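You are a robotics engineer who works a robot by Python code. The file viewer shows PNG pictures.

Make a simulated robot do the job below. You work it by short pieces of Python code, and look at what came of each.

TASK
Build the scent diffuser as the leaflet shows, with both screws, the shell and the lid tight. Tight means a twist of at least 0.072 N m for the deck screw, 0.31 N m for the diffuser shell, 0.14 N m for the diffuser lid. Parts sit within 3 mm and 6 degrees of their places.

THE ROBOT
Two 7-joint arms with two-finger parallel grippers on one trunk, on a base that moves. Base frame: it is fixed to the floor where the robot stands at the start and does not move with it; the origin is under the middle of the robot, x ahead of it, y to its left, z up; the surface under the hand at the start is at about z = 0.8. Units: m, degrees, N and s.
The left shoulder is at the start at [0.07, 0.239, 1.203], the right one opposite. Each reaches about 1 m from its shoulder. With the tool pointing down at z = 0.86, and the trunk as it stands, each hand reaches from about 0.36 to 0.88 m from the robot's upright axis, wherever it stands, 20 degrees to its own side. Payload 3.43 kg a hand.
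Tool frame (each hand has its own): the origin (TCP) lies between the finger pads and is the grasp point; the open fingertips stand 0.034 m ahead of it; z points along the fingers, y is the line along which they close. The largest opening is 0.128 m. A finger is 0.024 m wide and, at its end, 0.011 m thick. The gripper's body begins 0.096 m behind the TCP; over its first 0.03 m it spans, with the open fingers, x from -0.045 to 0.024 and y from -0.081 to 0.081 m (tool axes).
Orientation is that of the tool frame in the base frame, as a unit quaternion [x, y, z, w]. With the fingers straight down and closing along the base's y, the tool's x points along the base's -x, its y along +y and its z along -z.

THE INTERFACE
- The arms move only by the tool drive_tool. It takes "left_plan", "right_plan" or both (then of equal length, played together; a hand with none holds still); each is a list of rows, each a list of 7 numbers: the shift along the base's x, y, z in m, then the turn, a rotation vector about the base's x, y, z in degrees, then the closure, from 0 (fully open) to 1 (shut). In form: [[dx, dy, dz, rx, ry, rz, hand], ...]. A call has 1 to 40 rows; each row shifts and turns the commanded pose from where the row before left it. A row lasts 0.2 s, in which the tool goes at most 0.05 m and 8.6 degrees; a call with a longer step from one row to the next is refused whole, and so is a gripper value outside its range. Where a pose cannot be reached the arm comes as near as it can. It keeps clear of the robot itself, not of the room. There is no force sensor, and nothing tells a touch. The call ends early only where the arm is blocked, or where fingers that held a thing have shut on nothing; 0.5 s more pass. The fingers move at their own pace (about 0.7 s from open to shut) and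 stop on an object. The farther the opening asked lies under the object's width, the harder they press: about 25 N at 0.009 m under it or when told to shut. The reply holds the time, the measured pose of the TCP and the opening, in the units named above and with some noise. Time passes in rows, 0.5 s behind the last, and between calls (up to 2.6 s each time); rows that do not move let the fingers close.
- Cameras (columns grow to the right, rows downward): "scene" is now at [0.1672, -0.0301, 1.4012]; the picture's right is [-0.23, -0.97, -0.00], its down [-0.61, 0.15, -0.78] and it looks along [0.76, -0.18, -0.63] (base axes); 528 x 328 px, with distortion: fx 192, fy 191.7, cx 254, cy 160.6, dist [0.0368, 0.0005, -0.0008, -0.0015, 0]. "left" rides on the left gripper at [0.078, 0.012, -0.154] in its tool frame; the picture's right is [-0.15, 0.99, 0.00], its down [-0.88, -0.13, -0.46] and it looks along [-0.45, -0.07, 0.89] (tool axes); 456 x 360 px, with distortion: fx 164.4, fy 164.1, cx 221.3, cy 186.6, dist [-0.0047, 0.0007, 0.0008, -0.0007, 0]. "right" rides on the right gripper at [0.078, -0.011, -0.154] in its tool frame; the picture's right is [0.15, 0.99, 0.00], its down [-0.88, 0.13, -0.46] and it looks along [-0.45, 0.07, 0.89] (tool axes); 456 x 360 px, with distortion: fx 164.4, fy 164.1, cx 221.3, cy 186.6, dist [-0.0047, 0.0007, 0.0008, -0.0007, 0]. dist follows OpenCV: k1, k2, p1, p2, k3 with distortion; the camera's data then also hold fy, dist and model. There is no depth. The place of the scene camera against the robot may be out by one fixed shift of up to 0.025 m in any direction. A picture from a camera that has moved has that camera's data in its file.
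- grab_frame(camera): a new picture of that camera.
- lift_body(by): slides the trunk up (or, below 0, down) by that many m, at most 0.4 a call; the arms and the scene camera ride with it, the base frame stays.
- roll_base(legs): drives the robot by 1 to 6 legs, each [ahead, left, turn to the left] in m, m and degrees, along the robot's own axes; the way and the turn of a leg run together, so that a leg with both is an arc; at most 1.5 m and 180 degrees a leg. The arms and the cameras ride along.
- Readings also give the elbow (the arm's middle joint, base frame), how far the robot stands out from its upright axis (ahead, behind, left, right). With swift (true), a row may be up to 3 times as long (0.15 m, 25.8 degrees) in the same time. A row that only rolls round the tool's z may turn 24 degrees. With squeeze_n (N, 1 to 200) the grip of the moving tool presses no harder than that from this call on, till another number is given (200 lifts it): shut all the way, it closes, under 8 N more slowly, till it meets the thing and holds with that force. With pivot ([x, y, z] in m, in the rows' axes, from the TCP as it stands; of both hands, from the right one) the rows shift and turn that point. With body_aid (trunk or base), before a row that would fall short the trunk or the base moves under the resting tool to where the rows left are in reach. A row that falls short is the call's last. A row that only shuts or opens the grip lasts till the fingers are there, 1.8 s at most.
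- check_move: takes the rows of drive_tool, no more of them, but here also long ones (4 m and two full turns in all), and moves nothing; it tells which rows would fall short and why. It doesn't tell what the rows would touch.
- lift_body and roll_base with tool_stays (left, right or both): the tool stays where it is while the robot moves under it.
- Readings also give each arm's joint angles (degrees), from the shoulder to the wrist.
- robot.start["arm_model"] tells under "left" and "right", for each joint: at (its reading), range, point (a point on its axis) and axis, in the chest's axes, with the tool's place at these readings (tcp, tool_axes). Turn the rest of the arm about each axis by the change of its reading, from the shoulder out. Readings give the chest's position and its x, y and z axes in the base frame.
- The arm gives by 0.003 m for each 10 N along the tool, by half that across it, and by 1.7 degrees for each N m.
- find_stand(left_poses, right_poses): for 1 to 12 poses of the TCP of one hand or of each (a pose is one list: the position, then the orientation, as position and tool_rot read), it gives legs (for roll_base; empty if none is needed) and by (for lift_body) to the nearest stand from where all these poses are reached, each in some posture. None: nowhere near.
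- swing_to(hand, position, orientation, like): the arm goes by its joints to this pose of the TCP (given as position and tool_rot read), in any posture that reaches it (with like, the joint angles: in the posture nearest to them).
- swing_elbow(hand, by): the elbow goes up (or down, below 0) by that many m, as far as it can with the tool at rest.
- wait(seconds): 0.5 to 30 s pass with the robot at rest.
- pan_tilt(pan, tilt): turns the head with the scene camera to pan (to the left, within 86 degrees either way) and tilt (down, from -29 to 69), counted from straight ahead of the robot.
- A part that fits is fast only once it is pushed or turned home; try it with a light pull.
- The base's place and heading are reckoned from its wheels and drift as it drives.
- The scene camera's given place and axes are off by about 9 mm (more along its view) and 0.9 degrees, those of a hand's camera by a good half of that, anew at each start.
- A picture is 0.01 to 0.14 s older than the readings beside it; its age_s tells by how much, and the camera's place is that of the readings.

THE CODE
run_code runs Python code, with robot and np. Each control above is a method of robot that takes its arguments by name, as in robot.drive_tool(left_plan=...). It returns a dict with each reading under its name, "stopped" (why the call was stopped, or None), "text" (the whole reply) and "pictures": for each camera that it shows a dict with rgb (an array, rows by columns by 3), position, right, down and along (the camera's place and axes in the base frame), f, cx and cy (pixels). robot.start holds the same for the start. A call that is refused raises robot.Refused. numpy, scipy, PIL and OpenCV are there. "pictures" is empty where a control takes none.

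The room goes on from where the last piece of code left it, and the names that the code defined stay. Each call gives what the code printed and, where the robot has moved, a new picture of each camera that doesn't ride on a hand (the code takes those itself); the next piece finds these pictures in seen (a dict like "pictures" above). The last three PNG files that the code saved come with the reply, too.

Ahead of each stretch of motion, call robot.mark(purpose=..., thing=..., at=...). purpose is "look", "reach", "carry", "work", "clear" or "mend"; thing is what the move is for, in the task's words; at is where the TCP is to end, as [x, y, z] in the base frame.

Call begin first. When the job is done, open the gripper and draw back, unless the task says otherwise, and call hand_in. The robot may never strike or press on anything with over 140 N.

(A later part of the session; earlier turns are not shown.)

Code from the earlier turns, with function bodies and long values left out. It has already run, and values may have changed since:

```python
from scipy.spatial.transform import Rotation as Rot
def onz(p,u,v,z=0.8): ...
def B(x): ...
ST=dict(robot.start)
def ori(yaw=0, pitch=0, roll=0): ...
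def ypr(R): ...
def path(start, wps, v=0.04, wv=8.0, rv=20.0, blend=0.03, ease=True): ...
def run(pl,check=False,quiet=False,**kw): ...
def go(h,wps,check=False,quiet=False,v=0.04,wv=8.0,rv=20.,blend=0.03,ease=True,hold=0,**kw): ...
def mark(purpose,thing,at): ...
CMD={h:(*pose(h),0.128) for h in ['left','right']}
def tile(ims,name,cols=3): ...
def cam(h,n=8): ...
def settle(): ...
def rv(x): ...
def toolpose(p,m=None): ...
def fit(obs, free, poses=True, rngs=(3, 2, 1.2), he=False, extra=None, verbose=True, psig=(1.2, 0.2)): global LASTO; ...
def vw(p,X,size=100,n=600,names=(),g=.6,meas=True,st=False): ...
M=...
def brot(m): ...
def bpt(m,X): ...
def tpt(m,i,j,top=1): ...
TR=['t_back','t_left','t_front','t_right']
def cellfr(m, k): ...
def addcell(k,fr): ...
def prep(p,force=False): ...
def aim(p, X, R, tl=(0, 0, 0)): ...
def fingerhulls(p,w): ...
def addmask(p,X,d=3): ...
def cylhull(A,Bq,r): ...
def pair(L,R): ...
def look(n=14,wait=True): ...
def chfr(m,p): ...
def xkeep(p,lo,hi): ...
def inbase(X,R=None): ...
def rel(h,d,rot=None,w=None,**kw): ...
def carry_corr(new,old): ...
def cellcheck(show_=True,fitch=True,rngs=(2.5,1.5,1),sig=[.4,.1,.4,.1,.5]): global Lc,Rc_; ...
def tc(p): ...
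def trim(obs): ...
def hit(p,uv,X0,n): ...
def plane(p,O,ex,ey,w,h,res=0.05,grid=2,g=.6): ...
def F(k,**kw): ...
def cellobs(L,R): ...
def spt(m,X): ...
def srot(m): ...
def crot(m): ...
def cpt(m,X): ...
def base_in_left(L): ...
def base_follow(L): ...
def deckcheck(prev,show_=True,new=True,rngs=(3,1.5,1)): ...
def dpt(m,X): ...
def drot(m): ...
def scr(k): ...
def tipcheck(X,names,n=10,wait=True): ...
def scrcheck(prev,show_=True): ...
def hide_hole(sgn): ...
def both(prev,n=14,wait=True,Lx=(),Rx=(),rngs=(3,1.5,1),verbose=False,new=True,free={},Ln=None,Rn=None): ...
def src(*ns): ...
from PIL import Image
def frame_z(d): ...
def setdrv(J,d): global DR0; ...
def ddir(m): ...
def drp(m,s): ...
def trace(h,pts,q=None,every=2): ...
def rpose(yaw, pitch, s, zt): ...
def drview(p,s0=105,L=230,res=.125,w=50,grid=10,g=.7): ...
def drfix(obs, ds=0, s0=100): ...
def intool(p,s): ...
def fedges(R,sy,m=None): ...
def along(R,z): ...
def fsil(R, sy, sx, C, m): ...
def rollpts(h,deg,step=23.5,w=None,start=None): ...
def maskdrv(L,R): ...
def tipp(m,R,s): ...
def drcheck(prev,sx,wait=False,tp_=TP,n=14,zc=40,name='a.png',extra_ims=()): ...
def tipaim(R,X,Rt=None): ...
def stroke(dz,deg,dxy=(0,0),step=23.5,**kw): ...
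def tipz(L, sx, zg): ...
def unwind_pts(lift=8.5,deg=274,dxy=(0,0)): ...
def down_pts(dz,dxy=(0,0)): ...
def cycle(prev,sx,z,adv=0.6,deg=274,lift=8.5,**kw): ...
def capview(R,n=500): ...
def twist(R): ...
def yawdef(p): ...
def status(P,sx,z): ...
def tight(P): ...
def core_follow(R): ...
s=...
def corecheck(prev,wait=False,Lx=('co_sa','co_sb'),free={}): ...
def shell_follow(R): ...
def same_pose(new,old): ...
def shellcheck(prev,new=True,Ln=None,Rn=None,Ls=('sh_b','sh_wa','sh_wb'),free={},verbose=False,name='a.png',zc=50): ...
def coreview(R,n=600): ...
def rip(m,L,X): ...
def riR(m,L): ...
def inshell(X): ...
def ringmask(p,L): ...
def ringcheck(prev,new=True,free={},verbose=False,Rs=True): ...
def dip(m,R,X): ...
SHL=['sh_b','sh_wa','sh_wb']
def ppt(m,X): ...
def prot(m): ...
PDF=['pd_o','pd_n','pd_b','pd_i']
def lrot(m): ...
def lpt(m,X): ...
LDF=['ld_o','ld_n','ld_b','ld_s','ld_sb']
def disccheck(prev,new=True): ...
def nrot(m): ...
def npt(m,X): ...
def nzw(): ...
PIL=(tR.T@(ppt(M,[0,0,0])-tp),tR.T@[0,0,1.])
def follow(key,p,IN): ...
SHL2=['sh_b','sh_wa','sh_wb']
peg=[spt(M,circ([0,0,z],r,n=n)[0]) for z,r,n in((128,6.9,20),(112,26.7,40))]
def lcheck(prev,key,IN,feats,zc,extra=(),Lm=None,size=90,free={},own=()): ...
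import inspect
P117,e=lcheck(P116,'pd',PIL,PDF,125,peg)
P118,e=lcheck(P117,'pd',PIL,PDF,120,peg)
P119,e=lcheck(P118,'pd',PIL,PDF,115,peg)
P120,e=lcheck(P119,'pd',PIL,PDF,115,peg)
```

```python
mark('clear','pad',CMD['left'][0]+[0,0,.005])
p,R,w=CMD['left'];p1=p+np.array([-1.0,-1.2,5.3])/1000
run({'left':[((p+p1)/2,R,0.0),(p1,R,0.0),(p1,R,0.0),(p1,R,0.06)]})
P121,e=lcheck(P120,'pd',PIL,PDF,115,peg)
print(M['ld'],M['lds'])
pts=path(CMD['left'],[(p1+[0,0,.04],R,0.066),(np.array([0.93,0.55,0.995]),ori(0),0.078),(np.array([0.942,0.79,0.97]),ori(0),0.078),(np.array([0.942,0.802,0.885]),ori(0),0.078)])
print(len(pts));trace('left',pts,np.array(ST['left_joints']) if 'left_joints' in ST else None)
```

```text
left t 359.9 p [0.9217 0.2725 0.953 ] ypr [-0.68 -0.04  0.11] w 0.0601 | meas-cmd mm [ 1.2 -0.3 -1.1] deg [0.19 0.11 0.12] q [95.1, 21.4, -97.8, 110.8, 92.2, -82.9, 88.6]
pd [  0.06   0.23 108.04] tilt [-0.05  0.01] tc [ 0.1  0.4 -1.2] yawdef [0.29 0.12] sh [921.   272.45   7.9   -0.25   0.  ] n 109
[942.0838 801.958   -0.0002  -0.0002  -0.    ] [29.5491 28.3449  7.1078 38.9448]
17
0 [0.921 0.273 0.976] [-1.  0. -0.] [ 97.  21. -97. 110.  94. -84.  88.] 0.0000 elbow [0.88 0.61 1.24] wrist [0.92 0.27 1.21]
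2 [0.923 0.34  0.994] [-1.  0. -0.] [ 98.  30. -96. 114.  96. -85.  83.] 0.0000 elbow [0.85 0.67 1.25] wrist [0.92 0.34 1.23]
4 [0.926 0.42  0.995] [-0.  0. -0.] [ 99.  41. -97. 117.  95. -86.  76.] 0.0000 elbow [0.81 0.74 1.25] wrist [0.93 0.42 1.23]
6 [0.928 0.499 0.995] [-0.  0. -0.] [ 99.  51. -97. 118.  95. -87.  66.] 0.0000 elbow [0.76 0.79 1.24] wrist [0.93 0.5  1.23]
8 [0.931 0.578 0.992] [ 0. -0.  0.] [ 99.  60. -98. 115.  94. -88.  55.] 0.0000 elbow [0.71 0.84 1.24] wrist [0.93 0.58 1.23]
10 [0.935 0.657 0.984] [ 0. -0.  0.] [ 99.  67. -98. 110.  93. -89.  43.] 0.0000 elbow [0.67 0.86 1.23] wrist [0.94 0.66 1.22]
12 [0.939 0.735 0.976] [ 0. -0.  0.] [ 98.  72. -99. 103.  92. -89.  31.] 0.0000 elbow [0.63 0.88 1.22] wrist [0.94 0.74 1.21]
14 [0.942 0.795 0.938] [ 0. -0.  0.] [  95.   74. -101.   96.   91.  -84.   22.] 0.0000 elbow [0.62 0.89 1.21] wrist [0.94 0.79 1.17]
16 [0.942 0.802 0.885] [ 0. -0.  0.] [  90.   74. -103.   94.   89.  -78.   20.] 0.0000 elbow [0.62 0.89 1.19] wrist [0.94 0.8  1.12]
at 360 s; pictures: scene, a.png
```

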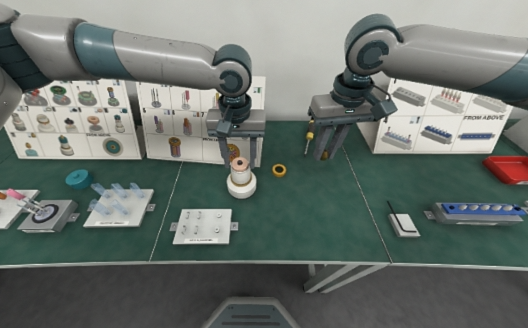

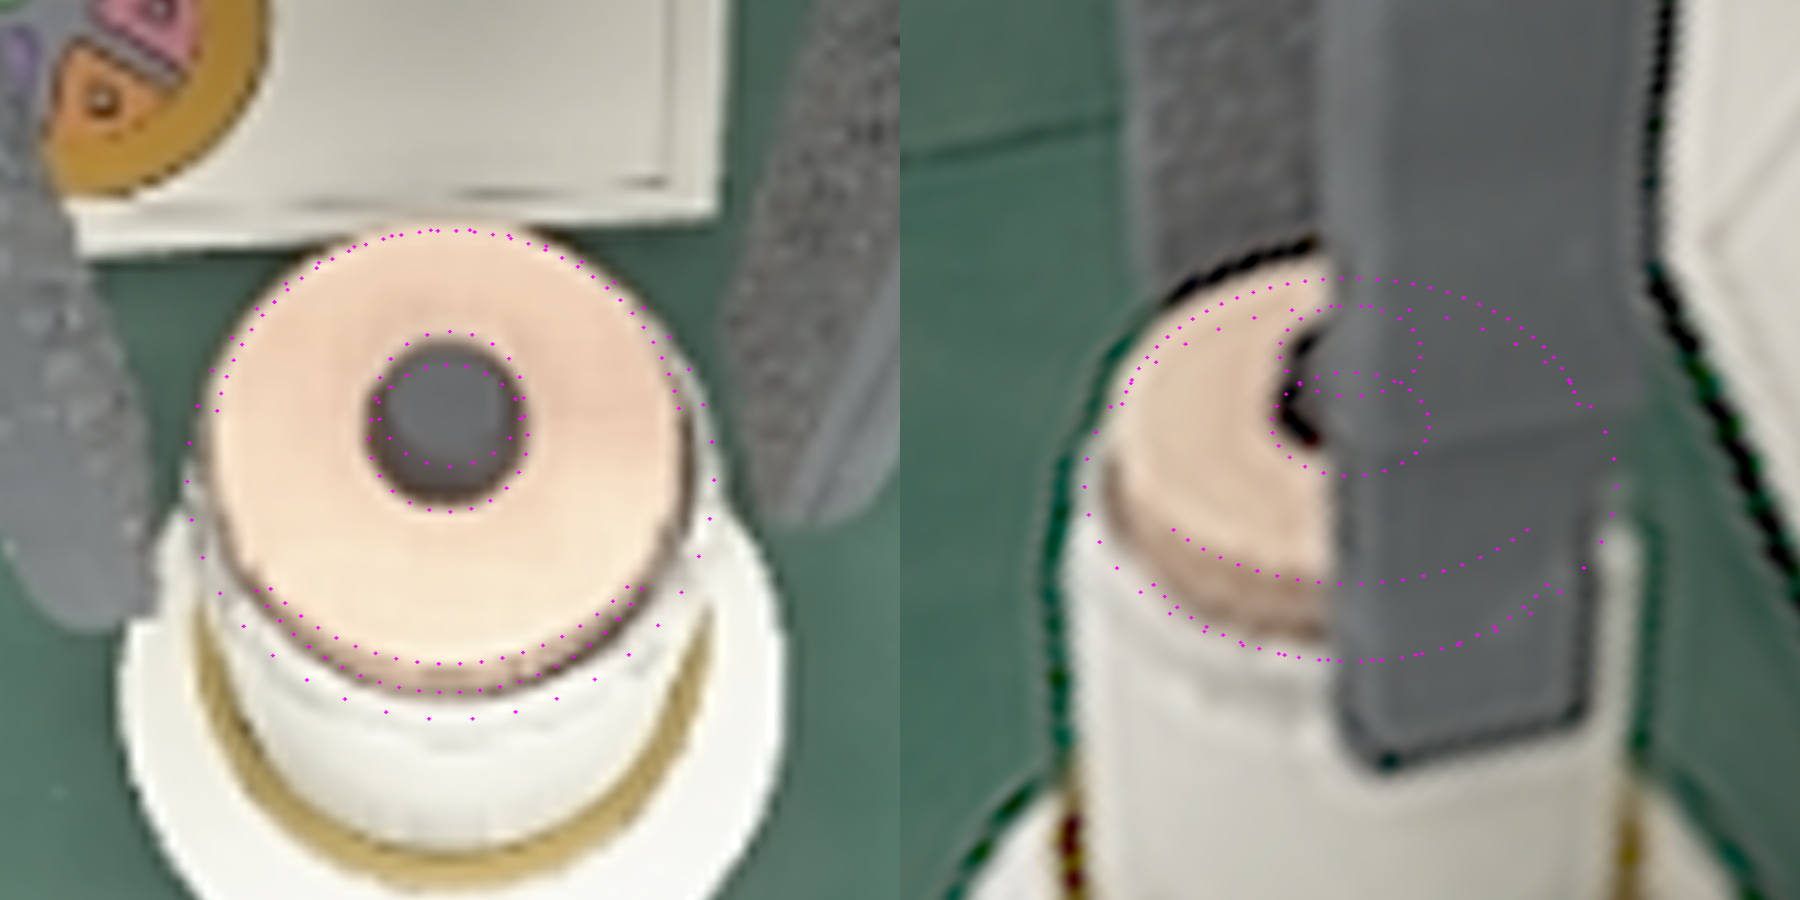

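```python
p1,R,w=CMD['left']
mark('reach','diffuser lid',[0.942,0.802,0.838])
go('left',[(p1+[0,0,.058],R,0.066),(np.array([0.93,0.55,0.995]),ori(0),0.078),(np.array([0.942,0.80,0.965]),ori(0),0.078),(np.array([0.942,0.802,0.88]),ori(0),0.078)])
L,R=look(14);same_pose(R,P121[1]);pair(L,R);P122=(L,R)
M['pd']=np.array([*spt(M,[0,0,109.5])[:2],spt(M,[0,0,109.5])[2]-M['zt'],-0.25,0])
fit([(R,TR+['or_o','or_i']+SHL2)],{},verbose=False)
tile([vw(R,spt(M,[0,0,105]),100,900,PDF+SHL2+list(peg),g=.8),vw(L,lpt(M,[0,0,20]),110,900,LDF,g=.7)],'a.png',2)
Image.fromarray(np.clip(L['rgb'],0,255).astype(np.uint8)).resize((1368,1080),Image.BICUBIC).save('b.png')
```

```text
left t 364.1 p [0.945  0.8053 0.8775] ypr [0.3  0.07 0.15] w 0.0772 | meas-cmd mm [ 3.   3.3 -2.5] deg [ 0.15 -0.07  0.3 ] q [89.1, 73.9, -102.1, 93.4, 88.7, -77.0, 20.2]
at 365 s; pictures: scene, a.png, b.png
```

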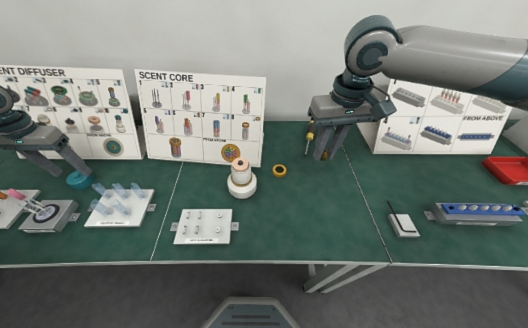

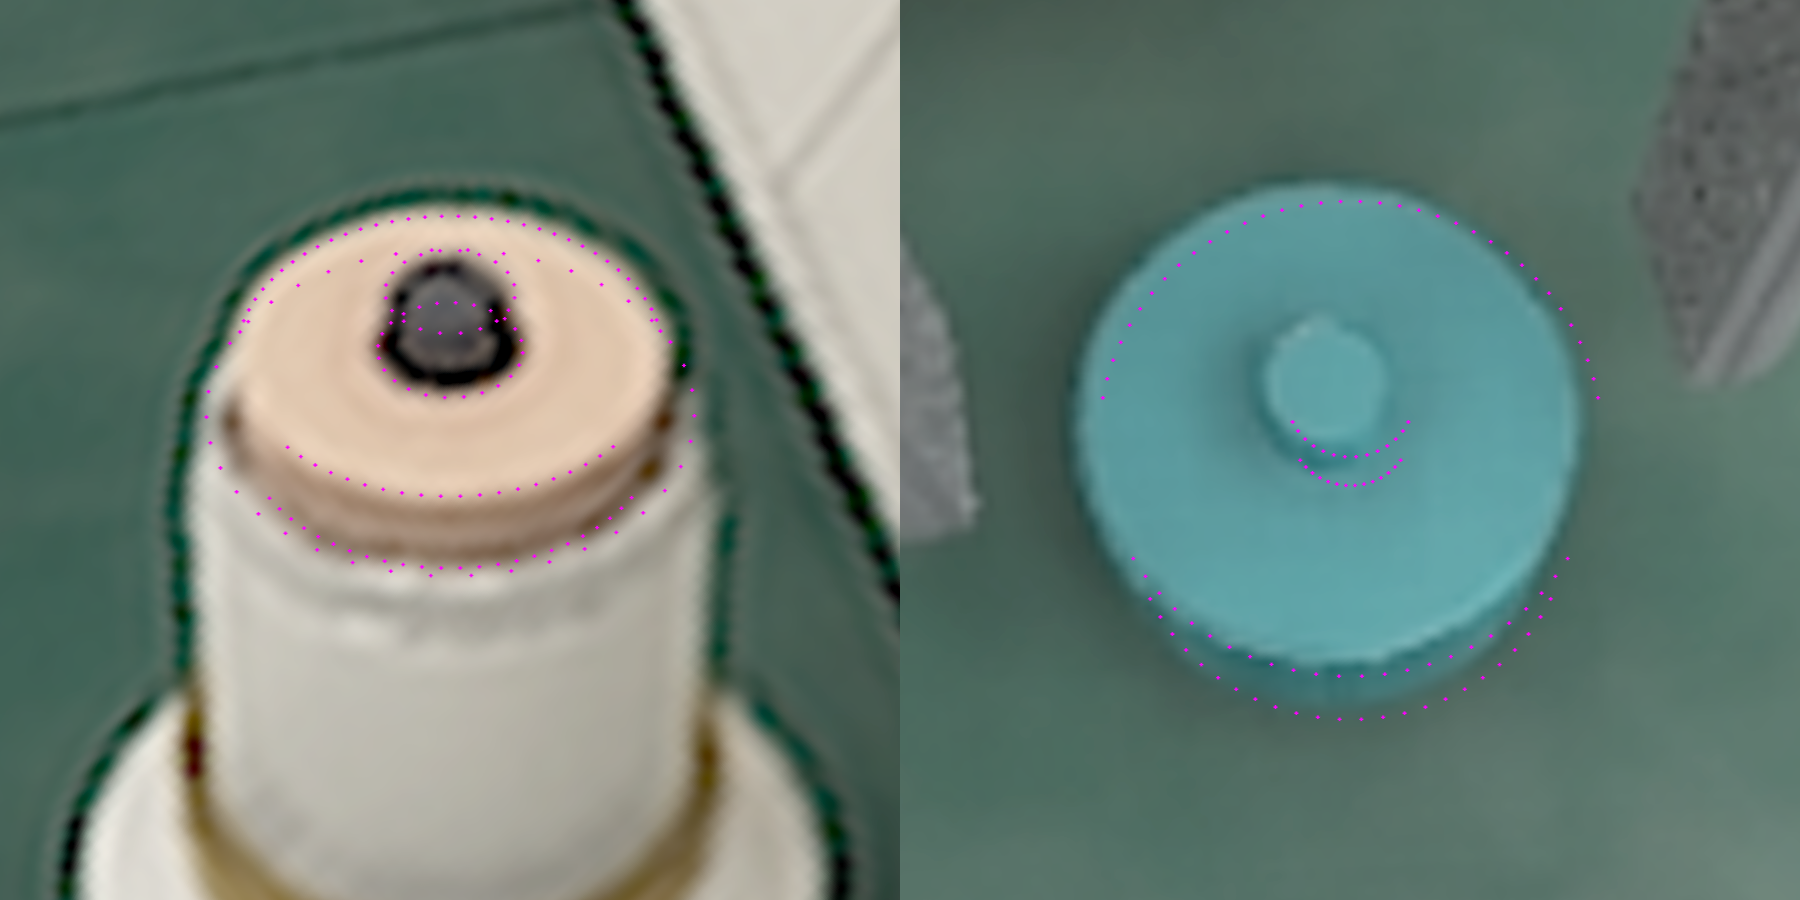

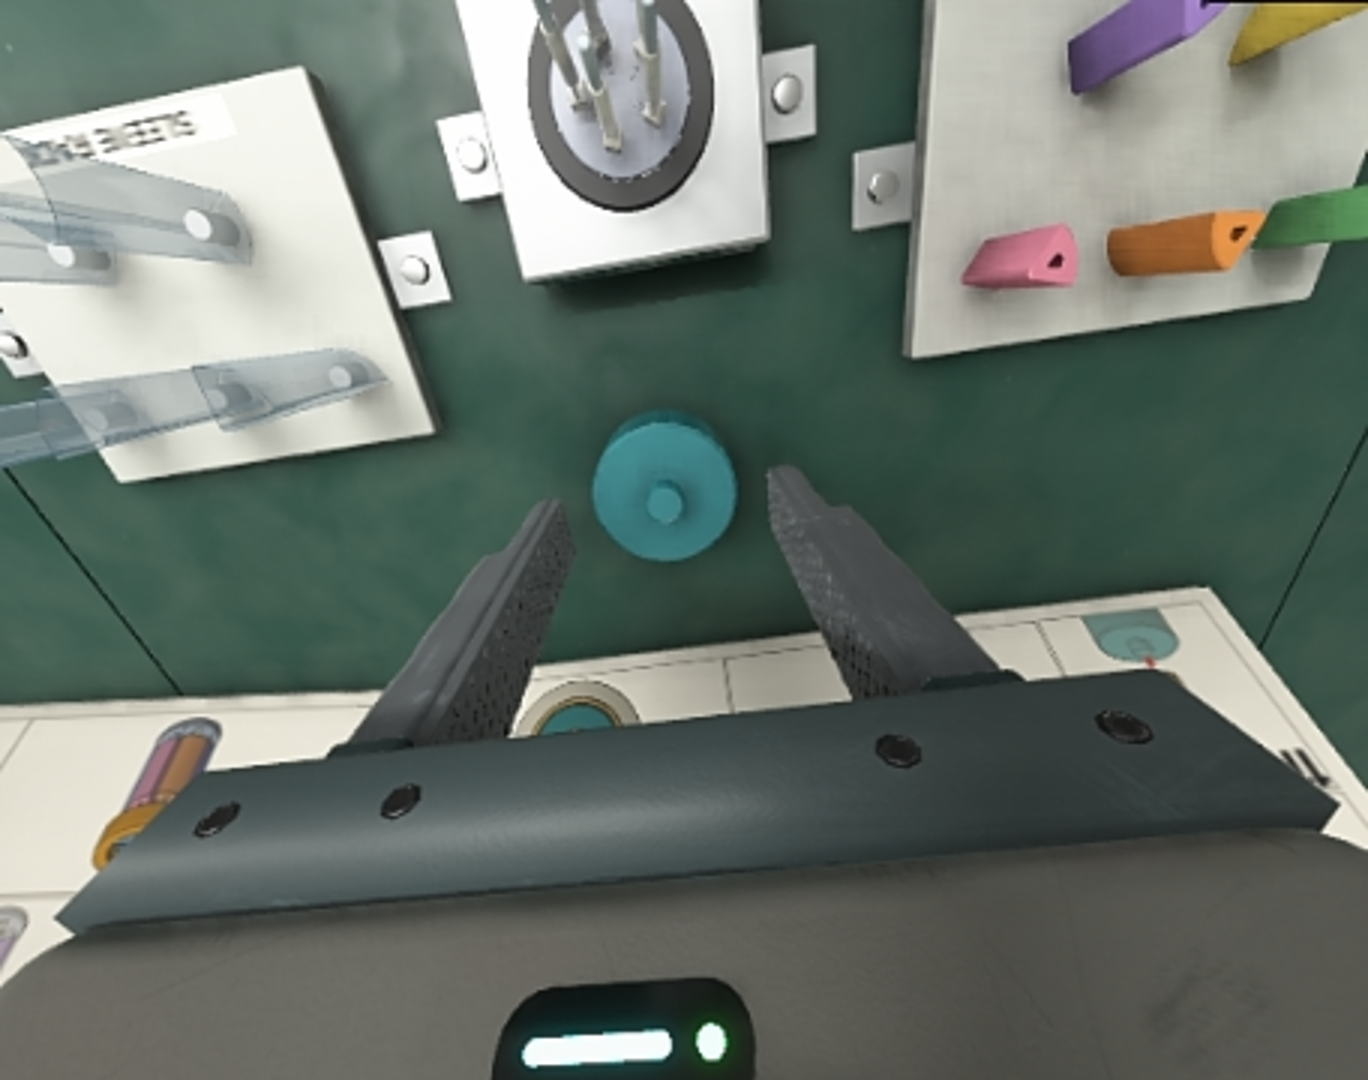

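```python
L,R=P122
print(toolpose(L)[0],tc(L))
M['ld'][:2]+=[2,2.8]
fit([(L,LDF)],{'ld':[0,1]},poses=False,rngs=(3,2,1.2))
print(M['ld'],M['lds'])
tile([vw(L,lpt(M,[0,0,20]),110,900,LDF,g=.7)],'a.png',1)
s=seen['scene'];Image.fromarray(s['rgb'][120:250,0:170]).resize((1360,1040),Image.BICUBIC).save('b.png')
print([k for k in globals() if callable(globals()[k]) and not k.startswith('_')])
```

```text
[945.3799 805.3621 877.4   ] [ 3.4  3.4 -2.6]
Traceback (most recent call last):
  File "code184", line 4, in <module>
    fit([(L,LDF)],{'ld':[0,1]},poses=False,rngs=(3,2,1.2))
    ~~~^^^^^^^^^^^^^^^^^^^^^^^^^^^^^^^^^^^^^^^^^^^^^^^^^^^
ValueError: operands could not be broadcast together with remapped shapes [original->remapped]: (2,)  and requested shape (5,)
at 365 s; pictures: none, as the robot has not moved
```

```python
fit([(L,LDF)],{'ld':[5,5,1e-3,1e-3,1e-3]},poses=False,rngs=(3,2,1.2))
print(M['ld'],M['lds'])
tile([vw(L,lpt(M,[0,0,20]),110,900,LDF,g=.7)],'a.png',1)
s=seen['scene'];Image.fromarray(s['rgb'][120:250,0:170]).resize((1360,1040),Image.BICUBIC).save('b.png')
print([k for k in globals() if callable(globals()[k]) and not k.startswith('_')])
```

```text
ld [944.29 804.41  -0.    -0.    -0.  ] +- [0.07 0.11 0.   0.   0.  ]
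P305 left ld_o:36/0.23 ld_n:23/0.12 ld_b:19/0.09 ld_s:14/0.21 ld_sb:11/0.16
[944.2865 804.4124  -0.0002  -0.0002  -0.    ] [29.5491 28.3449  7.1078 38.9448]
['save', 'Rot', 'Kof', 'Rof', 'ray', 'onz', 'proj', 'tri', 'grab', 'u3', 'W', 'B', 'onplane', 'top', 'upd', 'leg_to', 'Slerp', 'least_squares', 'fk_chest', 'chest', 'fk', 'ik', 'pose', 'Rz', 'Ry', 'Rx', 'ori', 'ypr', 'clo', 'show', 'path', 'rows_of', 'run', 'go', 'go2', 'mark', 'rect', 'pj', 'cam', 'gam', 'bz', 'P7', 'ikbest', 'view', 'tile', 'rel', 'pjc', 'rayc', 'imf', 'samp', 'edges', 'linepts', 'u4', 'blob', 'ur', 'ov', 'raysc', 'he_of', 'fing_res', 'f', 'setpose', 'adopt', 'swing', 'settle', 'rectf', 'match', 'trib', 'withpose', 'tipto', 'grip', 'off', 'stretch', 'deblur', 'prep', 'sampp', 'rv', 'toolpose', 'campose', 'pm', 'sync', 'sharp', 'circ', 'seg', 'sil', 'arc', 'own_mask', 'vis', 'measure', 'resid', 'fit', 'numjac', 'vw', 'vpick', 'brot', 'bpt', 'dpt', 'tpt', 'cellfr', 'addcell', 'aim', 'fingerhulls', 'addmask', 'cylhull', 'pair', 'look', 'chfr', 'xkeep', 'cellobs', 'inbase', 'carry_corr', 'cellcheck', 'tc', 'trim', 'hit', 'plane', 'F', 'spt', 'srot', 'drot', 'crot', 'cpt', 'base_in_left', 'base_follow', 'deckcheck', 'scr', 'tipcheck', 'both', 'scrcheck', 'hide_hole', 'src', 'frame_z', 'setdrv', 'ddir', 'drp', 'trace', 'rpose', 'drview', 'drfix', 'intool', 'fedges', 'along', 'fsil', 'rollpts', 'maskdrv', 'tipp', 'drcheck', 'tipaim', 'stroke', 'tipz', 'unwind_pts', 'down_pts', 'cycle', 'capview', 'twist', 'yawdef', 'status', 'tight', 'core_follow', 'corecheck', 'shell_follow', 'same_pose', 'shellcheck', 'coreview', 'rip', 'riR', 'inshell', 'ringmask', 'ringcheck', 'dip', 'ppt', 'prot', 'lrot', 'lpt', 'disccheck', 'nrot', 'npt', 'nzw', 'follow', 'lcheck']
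at 365 s; pictures: a.png, b.png
```

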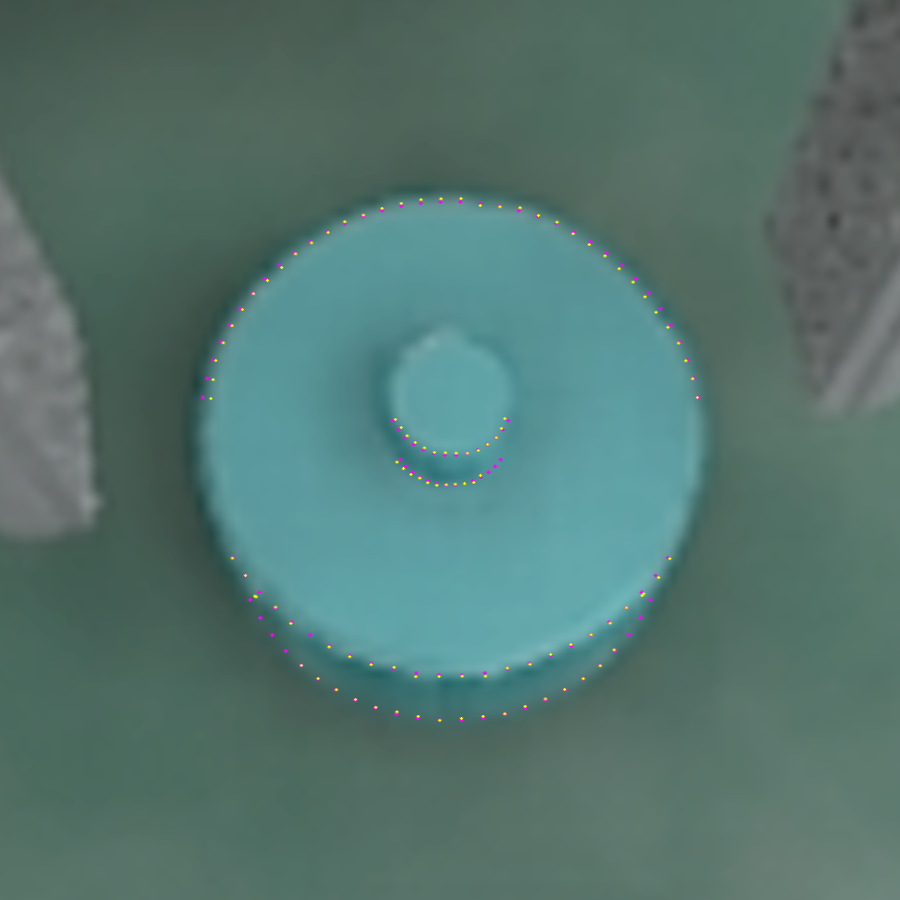

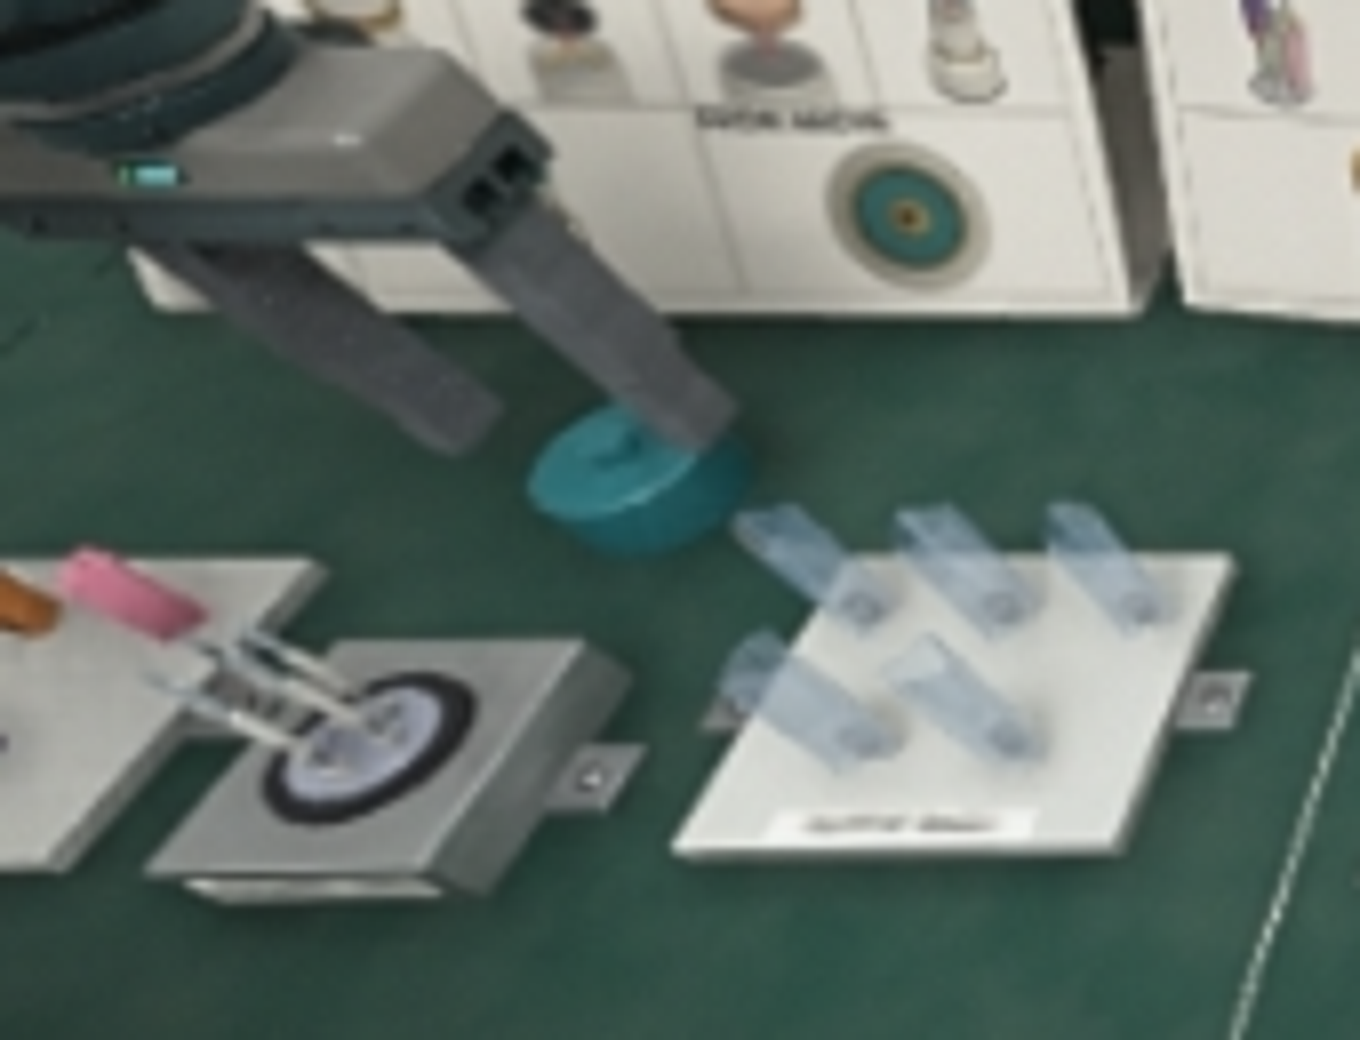

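```python
s=seen['scene']
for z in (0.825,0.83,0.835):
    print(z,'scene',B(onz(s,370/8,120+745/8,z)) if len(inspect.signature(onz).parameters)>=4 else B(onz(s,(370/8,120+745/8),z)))
def oz(p,u,v,z):
    return B(onz(p,u,v,z)) if len(inspect.signature(onz).parameters)>=4 else B(onz(p,(u,v),z))
for z in (0.86,0.88,0.9,0.92): print(z,oz(s,150/8,120+680/8,z).round(3),oz(s,240/8,120+635/8,z).round(3))
print('bases',oz(s,325/8,120+760/8,.835).round(3),oz(s,390/8,120+715/8,.835).round(3))
```

```text
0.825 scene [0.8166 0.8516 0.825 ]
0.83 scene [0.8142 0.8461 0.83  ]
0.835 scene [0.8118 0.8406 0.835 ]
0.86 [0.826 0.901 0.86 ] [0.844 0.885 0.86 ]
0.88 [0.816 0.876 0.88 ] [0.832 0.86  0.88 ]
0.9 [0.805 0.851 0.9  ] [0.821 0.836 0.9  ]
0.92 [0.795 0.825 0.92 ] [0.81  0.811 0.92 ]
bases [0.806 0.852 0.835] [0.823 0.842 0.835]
at 365 s; pictures: none, as the robot has not moved
```

```python
X=lpt(M,[0,0,38.5]);pc,Rc=aim(L,X,ori(0));print(X,pc,ypr(Rc))
go('left',[(pc,Rc,0.078)],v=0.02)
L=cam('left',12);prep(L);M[L['key']]=M[P122[0]['key']].copy();P123=L
fit([(L,LDF)],{'ld':[3,3,1e-3,1e-3,1e-3]},poses=False,rngs=(3,2,1.2))
tp,tR=toolpose(L);print(tp,ypr(tR),tc(L),tR.T@(lpt(M,[0,0,0])-tp))
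tile([vw(L,lpt(M,[0,0,20]),110,900,LDF,g=.7)],'a.png',1)
```

```text
[944.2865 804.4125 837.8982] [0.9409 0.8011 0.8405] [-0.2962  0.1459 -0.0707]
left t 366.7 p [0.9436 0.8029 0.8402] ypr [-0.28 -0.15  0.07] w 0.0772 | meas-cmd mm [ 2.7  1.9 -0.3] deg [0.14 0.29 0.01] q [84.9, 73.0, -102.7, 92.2, 87.6, -72.4, 19.9]
ld [944.35 803.37  -0.    -0.    -0.  ] +- [0.06 0.1  0.   0.   0.  ]
P307 left ld_o:36/0.30 ld_n:24/0.09 ld_b:20/0.12 ld_s:14/0.24 ld_sb:13/0.18
[943.5872 802.9463 840.2   ] [-0.2827 -0.1458  0.0707] [ 2.7  1.9 -0.3] [-0.8596  0.3818 40.8003]
at 367 s; pictures: scene, a.png
```

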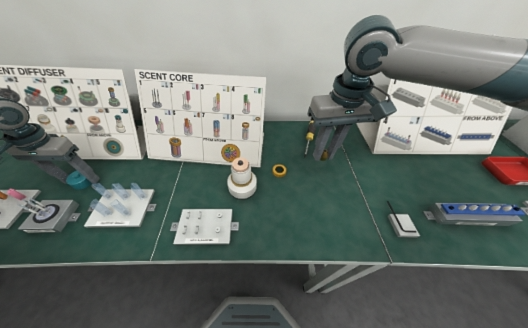

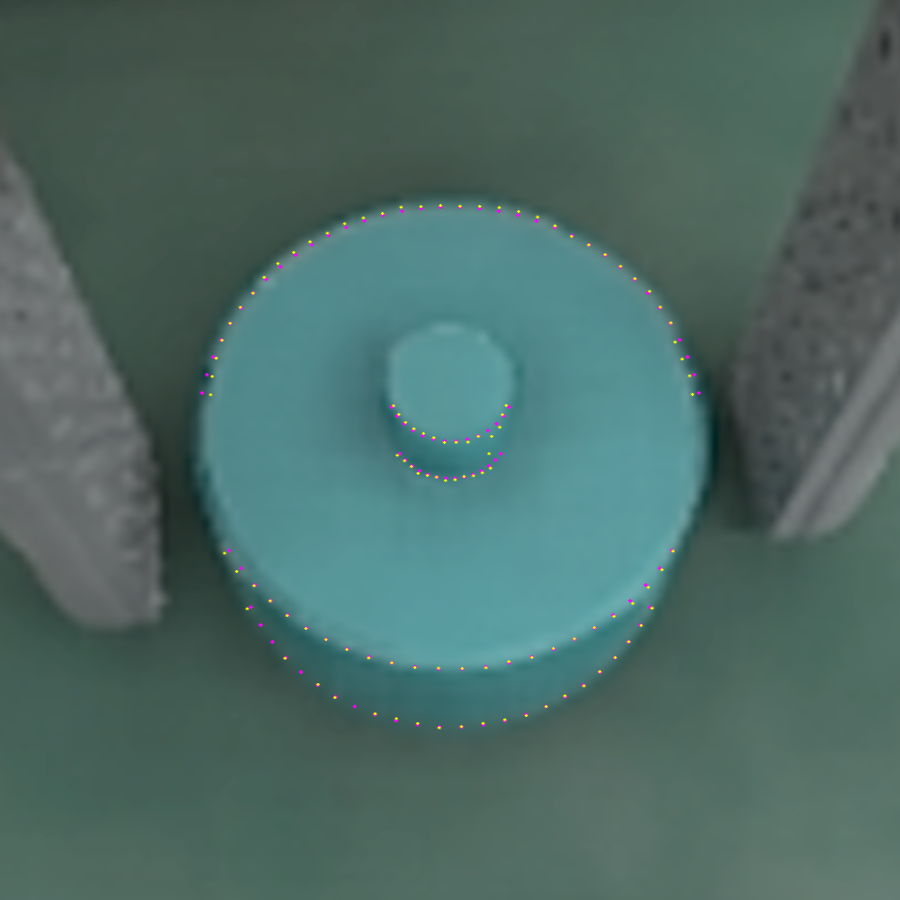

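```python
p,R,w=CMD['left'];p1=p+np.array([0.9,0.3,-1.5])/1000
run({'left':[(p1,R,w),(p1,R,w),(p1,R,0.0)]})
L=cam('left',14);prep(L);M[L['key']]=M[P123['key']].copy();P124=L
fit([(L,LDF)],{'ld':[3,3,1e-3,1e-3,1e-3]},poses=False,rngs=(3,2,1.2))
tp,tR=toolpose(L);print(tp,ypr(tR),tc(L),tR.T@(lpt(M,[0,0,0])-tp))
tile([vw(L,lpt(M,[0,0,20]),110,900,LDF,g=.7)],'a.png',1)
```

```text
left t 368.1 p [0.9438 0.8029 0.8375] ypr [-0.28 -0.22 -0.08] w 0.0587 | meas-cmd mm [ 2.   1.5 -1.5] deg [-0.    0.36  0.01] q [84.6, 72.7, -102.7, 91.8, 87.8, -72.2, 19.7]
ld [943.55 802.76  -0.    -0.    -0.  ] +- [0.06 0.11 0.   0.   0.  ]
P308 left ld_o:26/0.19 ld_n:20/0.09 ld_b:21/0.05 ld_s:14/0.33 ld_sb:12/0.22
[943.7892 802.8503 837.5   ] [-0.2829 -0.2164 -0.0751] [ 2.   1.5 -1.5] [ 0.0958 -0.0421 38.1025]
at 368 s; pictures: scene, a.png
```

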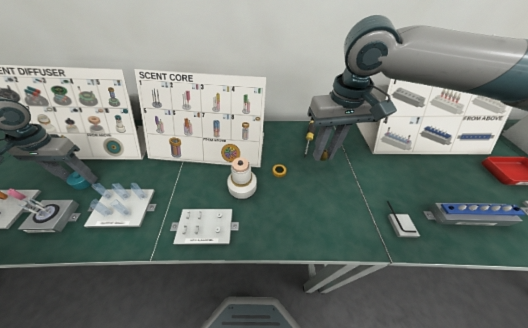

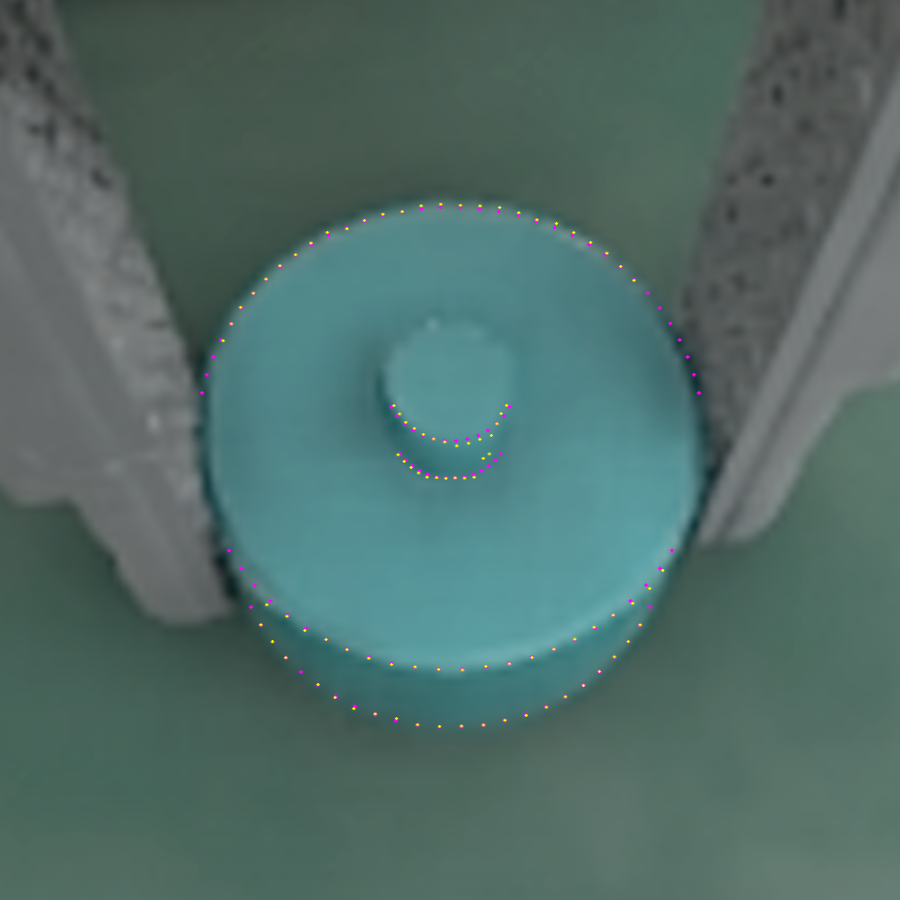

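```python
LIL=(tR.T@(lpt(M,[0,0,0])-tp),tR.T@np.array([0,0,1.]));print(LIL)
# tool orientation that puts the lid's axis on the shell's axis
def level(R0,ax_tool,ax):
    d=R0@ax_tool;c=np.cross(d,ax);return Rot.from_rotvec(c).as_matrix()@R0
shax=spt(M,[0,0,1])-spt(M,[0,0,0]);print(shax)
Rt=level(ori(50),LIL[1],np.array([0,0.002,1.]))
pc,Rc=aim(P117[0],spt(M,[0,0,127]),Rt,LIL[0]);print(pc,ypr(Rc))
p,R,w=CMD['left']
wps=[(np.array([p[0],p[1]-.005,0.97]),R,0.0),(np.array([0.93,0.55,1.0]),ori(25),0.0),(pc+[0,0,.035],Rc,0.0),(pc,Rc,0.0)]
pts=path(CMD['left'],wps,blend=0.025);trace('left',pts);r=run({'left':pts},check=True)
```

```text
(array([ 0.0958, -0.0421, 38.1025]), array([ 0.0038, -0.0013, -1.    ]))
[0.     0.0044 1.    ]
[0.921  0.2731 0.9722] [49.6866 -0.1853 -0.1099]
0 [0.942 0.801 0.86 ] [-0.  0. -0.] [  87.   73. -102.   93.   88.  -75.   21.] 0.0000 elbow [0.63 0.89 1.18] wrist [0.94 0.8  1.1 ]
2 [0.942 0.798 0.936] [-0.  0. -0.] [ 93.  74. -99.  96.  90. -84.  21.] 0.0000 elbow [0.62 0.89 1.2 ] wrist [0.94 0.8  1.17]
4 [0.939 0.748 0.976] [ 5.  0. -0.] [ 97.  73. -97. 102.  92. -89.  34.] 0.0000 elbow [0.63 0.89 1.22] wrist [0.94 0.75 1.21]
6 [0.936 0.673 0.985] [12.  0. -0.] [ 98.  68. -97. 109.  93. -90.  54.] 0.0000 elbow [0.66 0.87 1.22] wrist [0.94 0.67 1.22]
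8 [0.932 0.598 0.994] [20.  0. -0.] [ 98.  61. -96. 114.  94. -90.  73.] 0.0000 elbow [0.7  0.85 1.23] wrist [0.93 0.6  1.23]
10 [0.929 0.522 1.001] [27. -0. -0.] [ 99.  53. -96. 117.  95. -89.  91.] 0.0000 elbow [0.75 0.81 1.24] wrist [0.93 0.52 1.24]
12 [0.927 0.447 1.003] [34. -0. -0.] [ 99.  44. -95. 117.  96. -88. 107.] 0.0000 elbow [0.8  0.76 1.25] wrist [0.93 0.45 1.24]
14 [0.924 0.371 1.005] [41. -0. -0.] [ 99.  34. -95. 115.  97. -87. 122.] 0.0000 elbow [0.84 0.7  1.25] wrist [0.92 0.37 1.24]
16 [0.922 0.295 1.007] [48. -0. -0.] [ 99.  24. -95. 111.  97. -86. 134.] 0.0000 elbow [0.87 0.63 1.26] wrist [0.92 0.3  1.24]
18 [0.921 0.273 0.972] [50. -0. -0.] [ 96.  21. -97. 110.  94. -84. 138.] 0.0000 elbow [0.88 0.61 1.24] wrist [0.92 0.27 1.21]
19 rows; every row is in reach
at 368 s; pictures: scene
```

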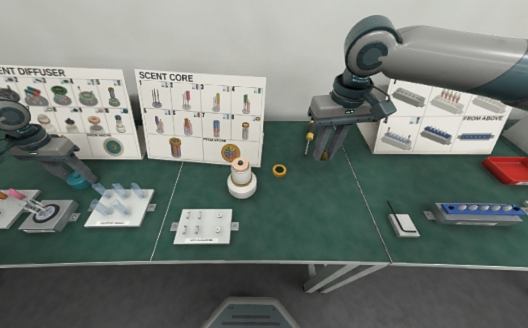

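```python
mark('carry','diffuser lid',pc+[0,0,-.016])
run({'left':pts});settle()
P125,e=lcheck(P117,'ld',LIL,LDF,125,list(peg)+SHL2,size=120)
```

```text
left t 373.3 p [0.9204 0.2738 0.9703] ypr [49.82 -0.55  0.29] w 0.0587 | meas-cmd mm [-0.6  0.7 -1.9] deg [-0.02  0.54  0.13] q [96.5, 21.7, -97.2, 110.9, 94.1, -83.2, 138.6]
ld [ -1.15   0.26 124.39] tilt [-0.16  0.26] tc [-0.9  0.5 -2.4] yawdef [0.25 0.13] sh [921.   272.45   7.9   -0.25   0.  ] n 167
at 374 s; pictures: scene, a.png
```

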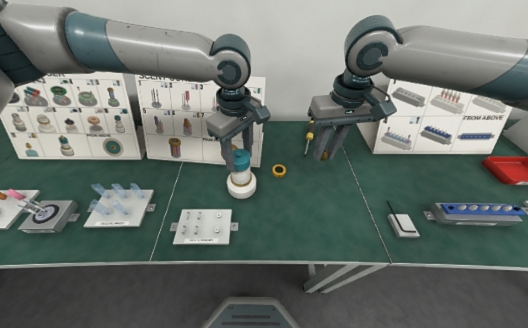

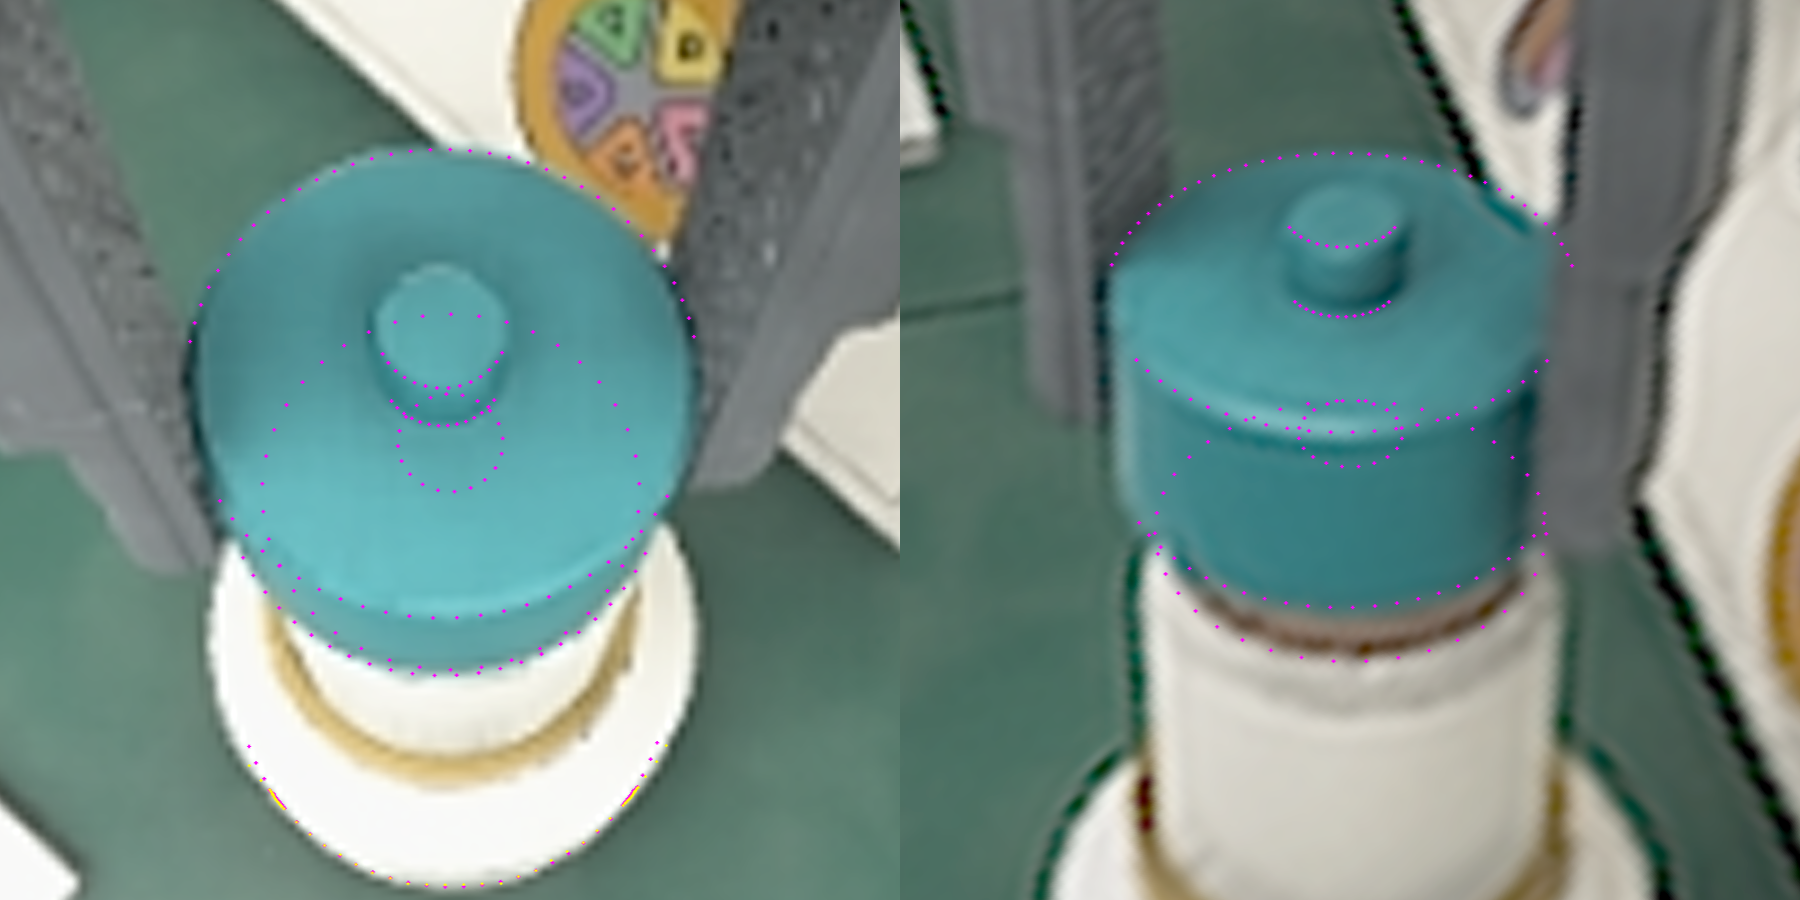

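```python
L,R=P125
ld0=M['ld'].copy();lds0=M['lds'].copy()
fit([(L,LDF),(R,LDF)],{'ld':[2,2,2,.2,.2],'lds':[.3,1,.5,1]},poses=False,rngs=(2,1.5,1.2))
print(inshell(lpt(M,[0,0,0])),inshell(lpt(M,[0,0,M['lds'][1]])))
tp,tR=toolpose(L);print(tR.T@(lpt(M,[0,0,0])-tp))
print([k for k in F.keys() if k.startswith('sh')] if hasattr(F,'keys') else type(F))
tile([vw(p,spt(M,[0,0,125]),120,900,LDF+SHL,g=.8) for p in(L,R)],'a.png',2)
```

```text
ld [920.06 273.12 131.11  -0.24   0.34] +- [0.12 0.14 0.27 0.16 0.17]
lds [30.04 29.35  7.05 39.08] +- [0.08 0.26 0.13 0.35]
P309 left ld_o:24/0.16 ld_n:17/0.54 ld_b:23/0.18 ld_s:14/0.16 ld_sb:14/0.27
P310 right ld_o:18/0.13 ld_n:18/0.10 ld_b:22/0.18 ld_s:14/0.18 ld_sb:14/0.20
[ -0.9387   0.1329 123.2068] [ -0.7639   0.1298 152.5562]
[ 0.0566 -0.2885 39.2889]
<class 'function'>
at 374 s; pictures: a.png
```

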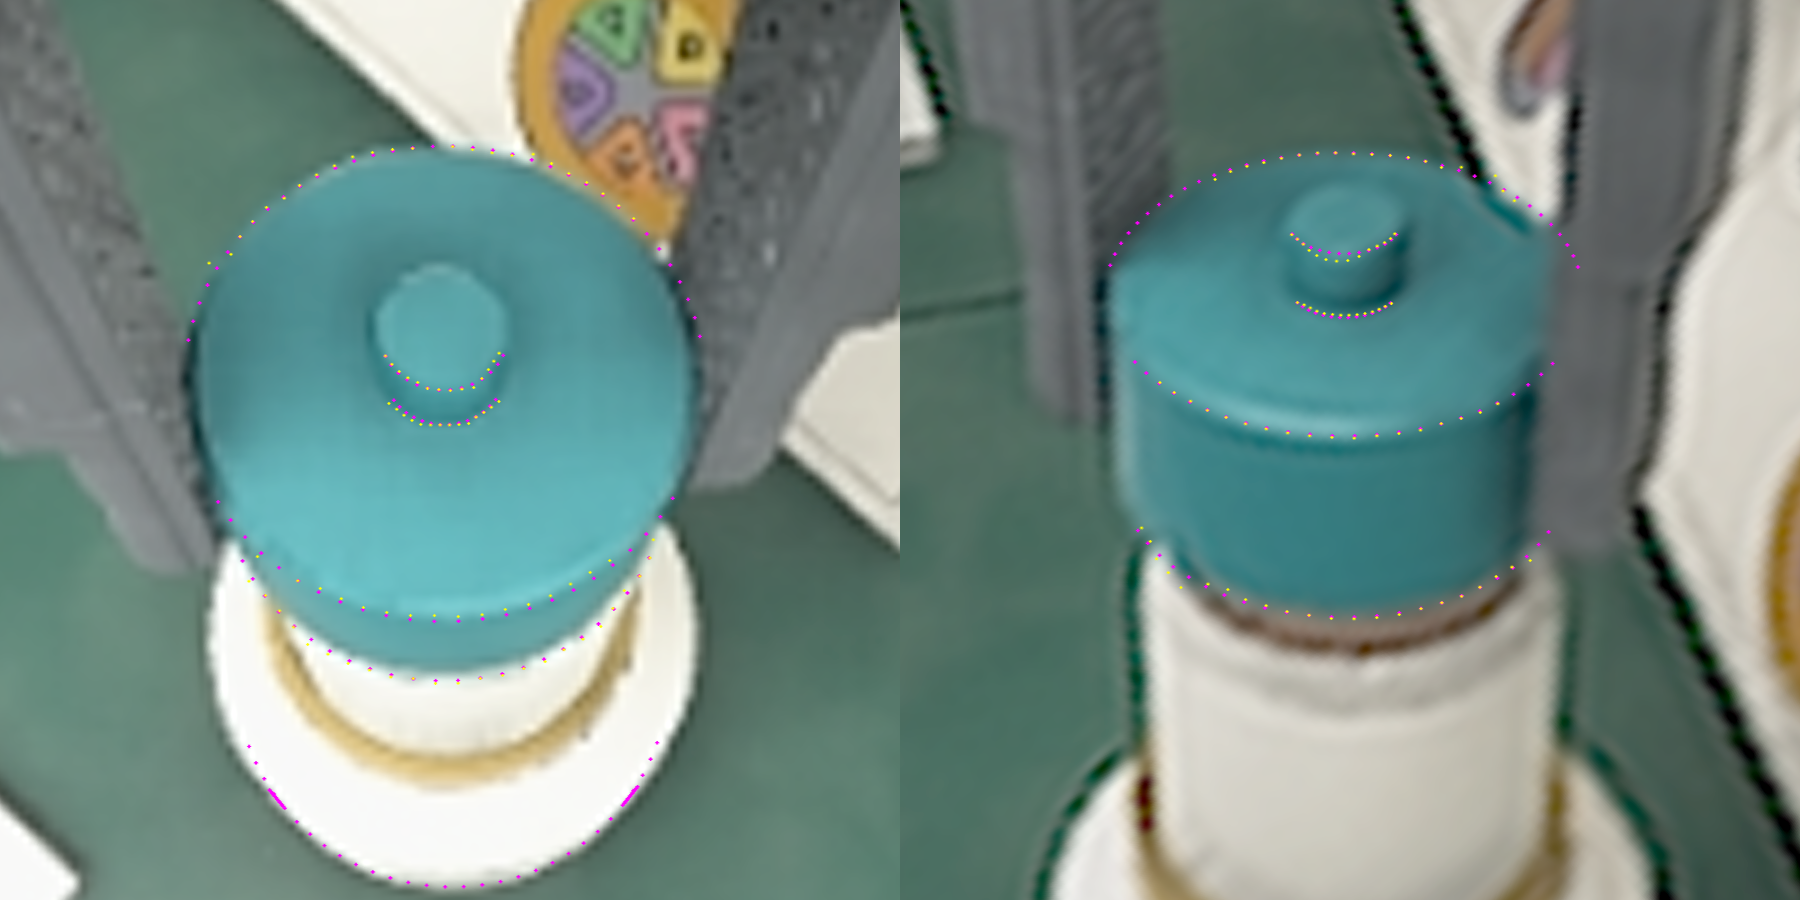

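```python
ld1=M['ld'].copy();M['lds']=lds0.copy()
print([k for k in M if not k.startswith('P')])
La=P121[0];Ra=P122[1]
fit([(La,['pd_o','pd_n']),(Ra,['pd_o','pd_n'])],{'pd':[2,2,2,1e-3,1e-3],'pds':[.5]+[1e-3]*(len(M['pds'])-1)},poses=False,rngs=(2,1.5,1.2))
print(inshell(ppt(M,[0,0,0])),M['pds'])
tile([vw(p,spt(M,[0,0,115]),80,900,PDF+SHL,g=.8) for p in(La,Ra)],'a.png',2)
```

```text
['he_left', 'he_right', 'fing', 'zt', 'oring', 'deck', 'dk', 'ring', 'tray', 'base', 'bs', 'cl', 'c1', 'c2', 'bl', 'bc', 'bw', 'ch', 'cb', 'bp', 'sk', 'sh', 'shs', 'dp', 'co', 'cos', 'dz', 's1', 's2', 'hs', 'doff', 'dr', 'drs', 'tip', 'tpe', 'cor', 'ri', 'ris', 'sho', 'di', 'dis', 'pd', 'pds', 'ld', 'lds', 'nz', 'nzs']
pd [920.93 273.34 117.12  -0.25  -0.  ] +- [0.1  0.12 0.17 0.   0.  ]
pds [23.22 10.37  7.83] +- [0.06 0.   0.  ]
P303 left pd_o:35/0.10 pd_n:20/0.10
P306 right pd_o:36/0.09 pd_n:20/0.08
[ -0.067    0.4112 109.218 ] [23.2241 10.3652  7.8279]
at 374 s; pictures: a.png
```

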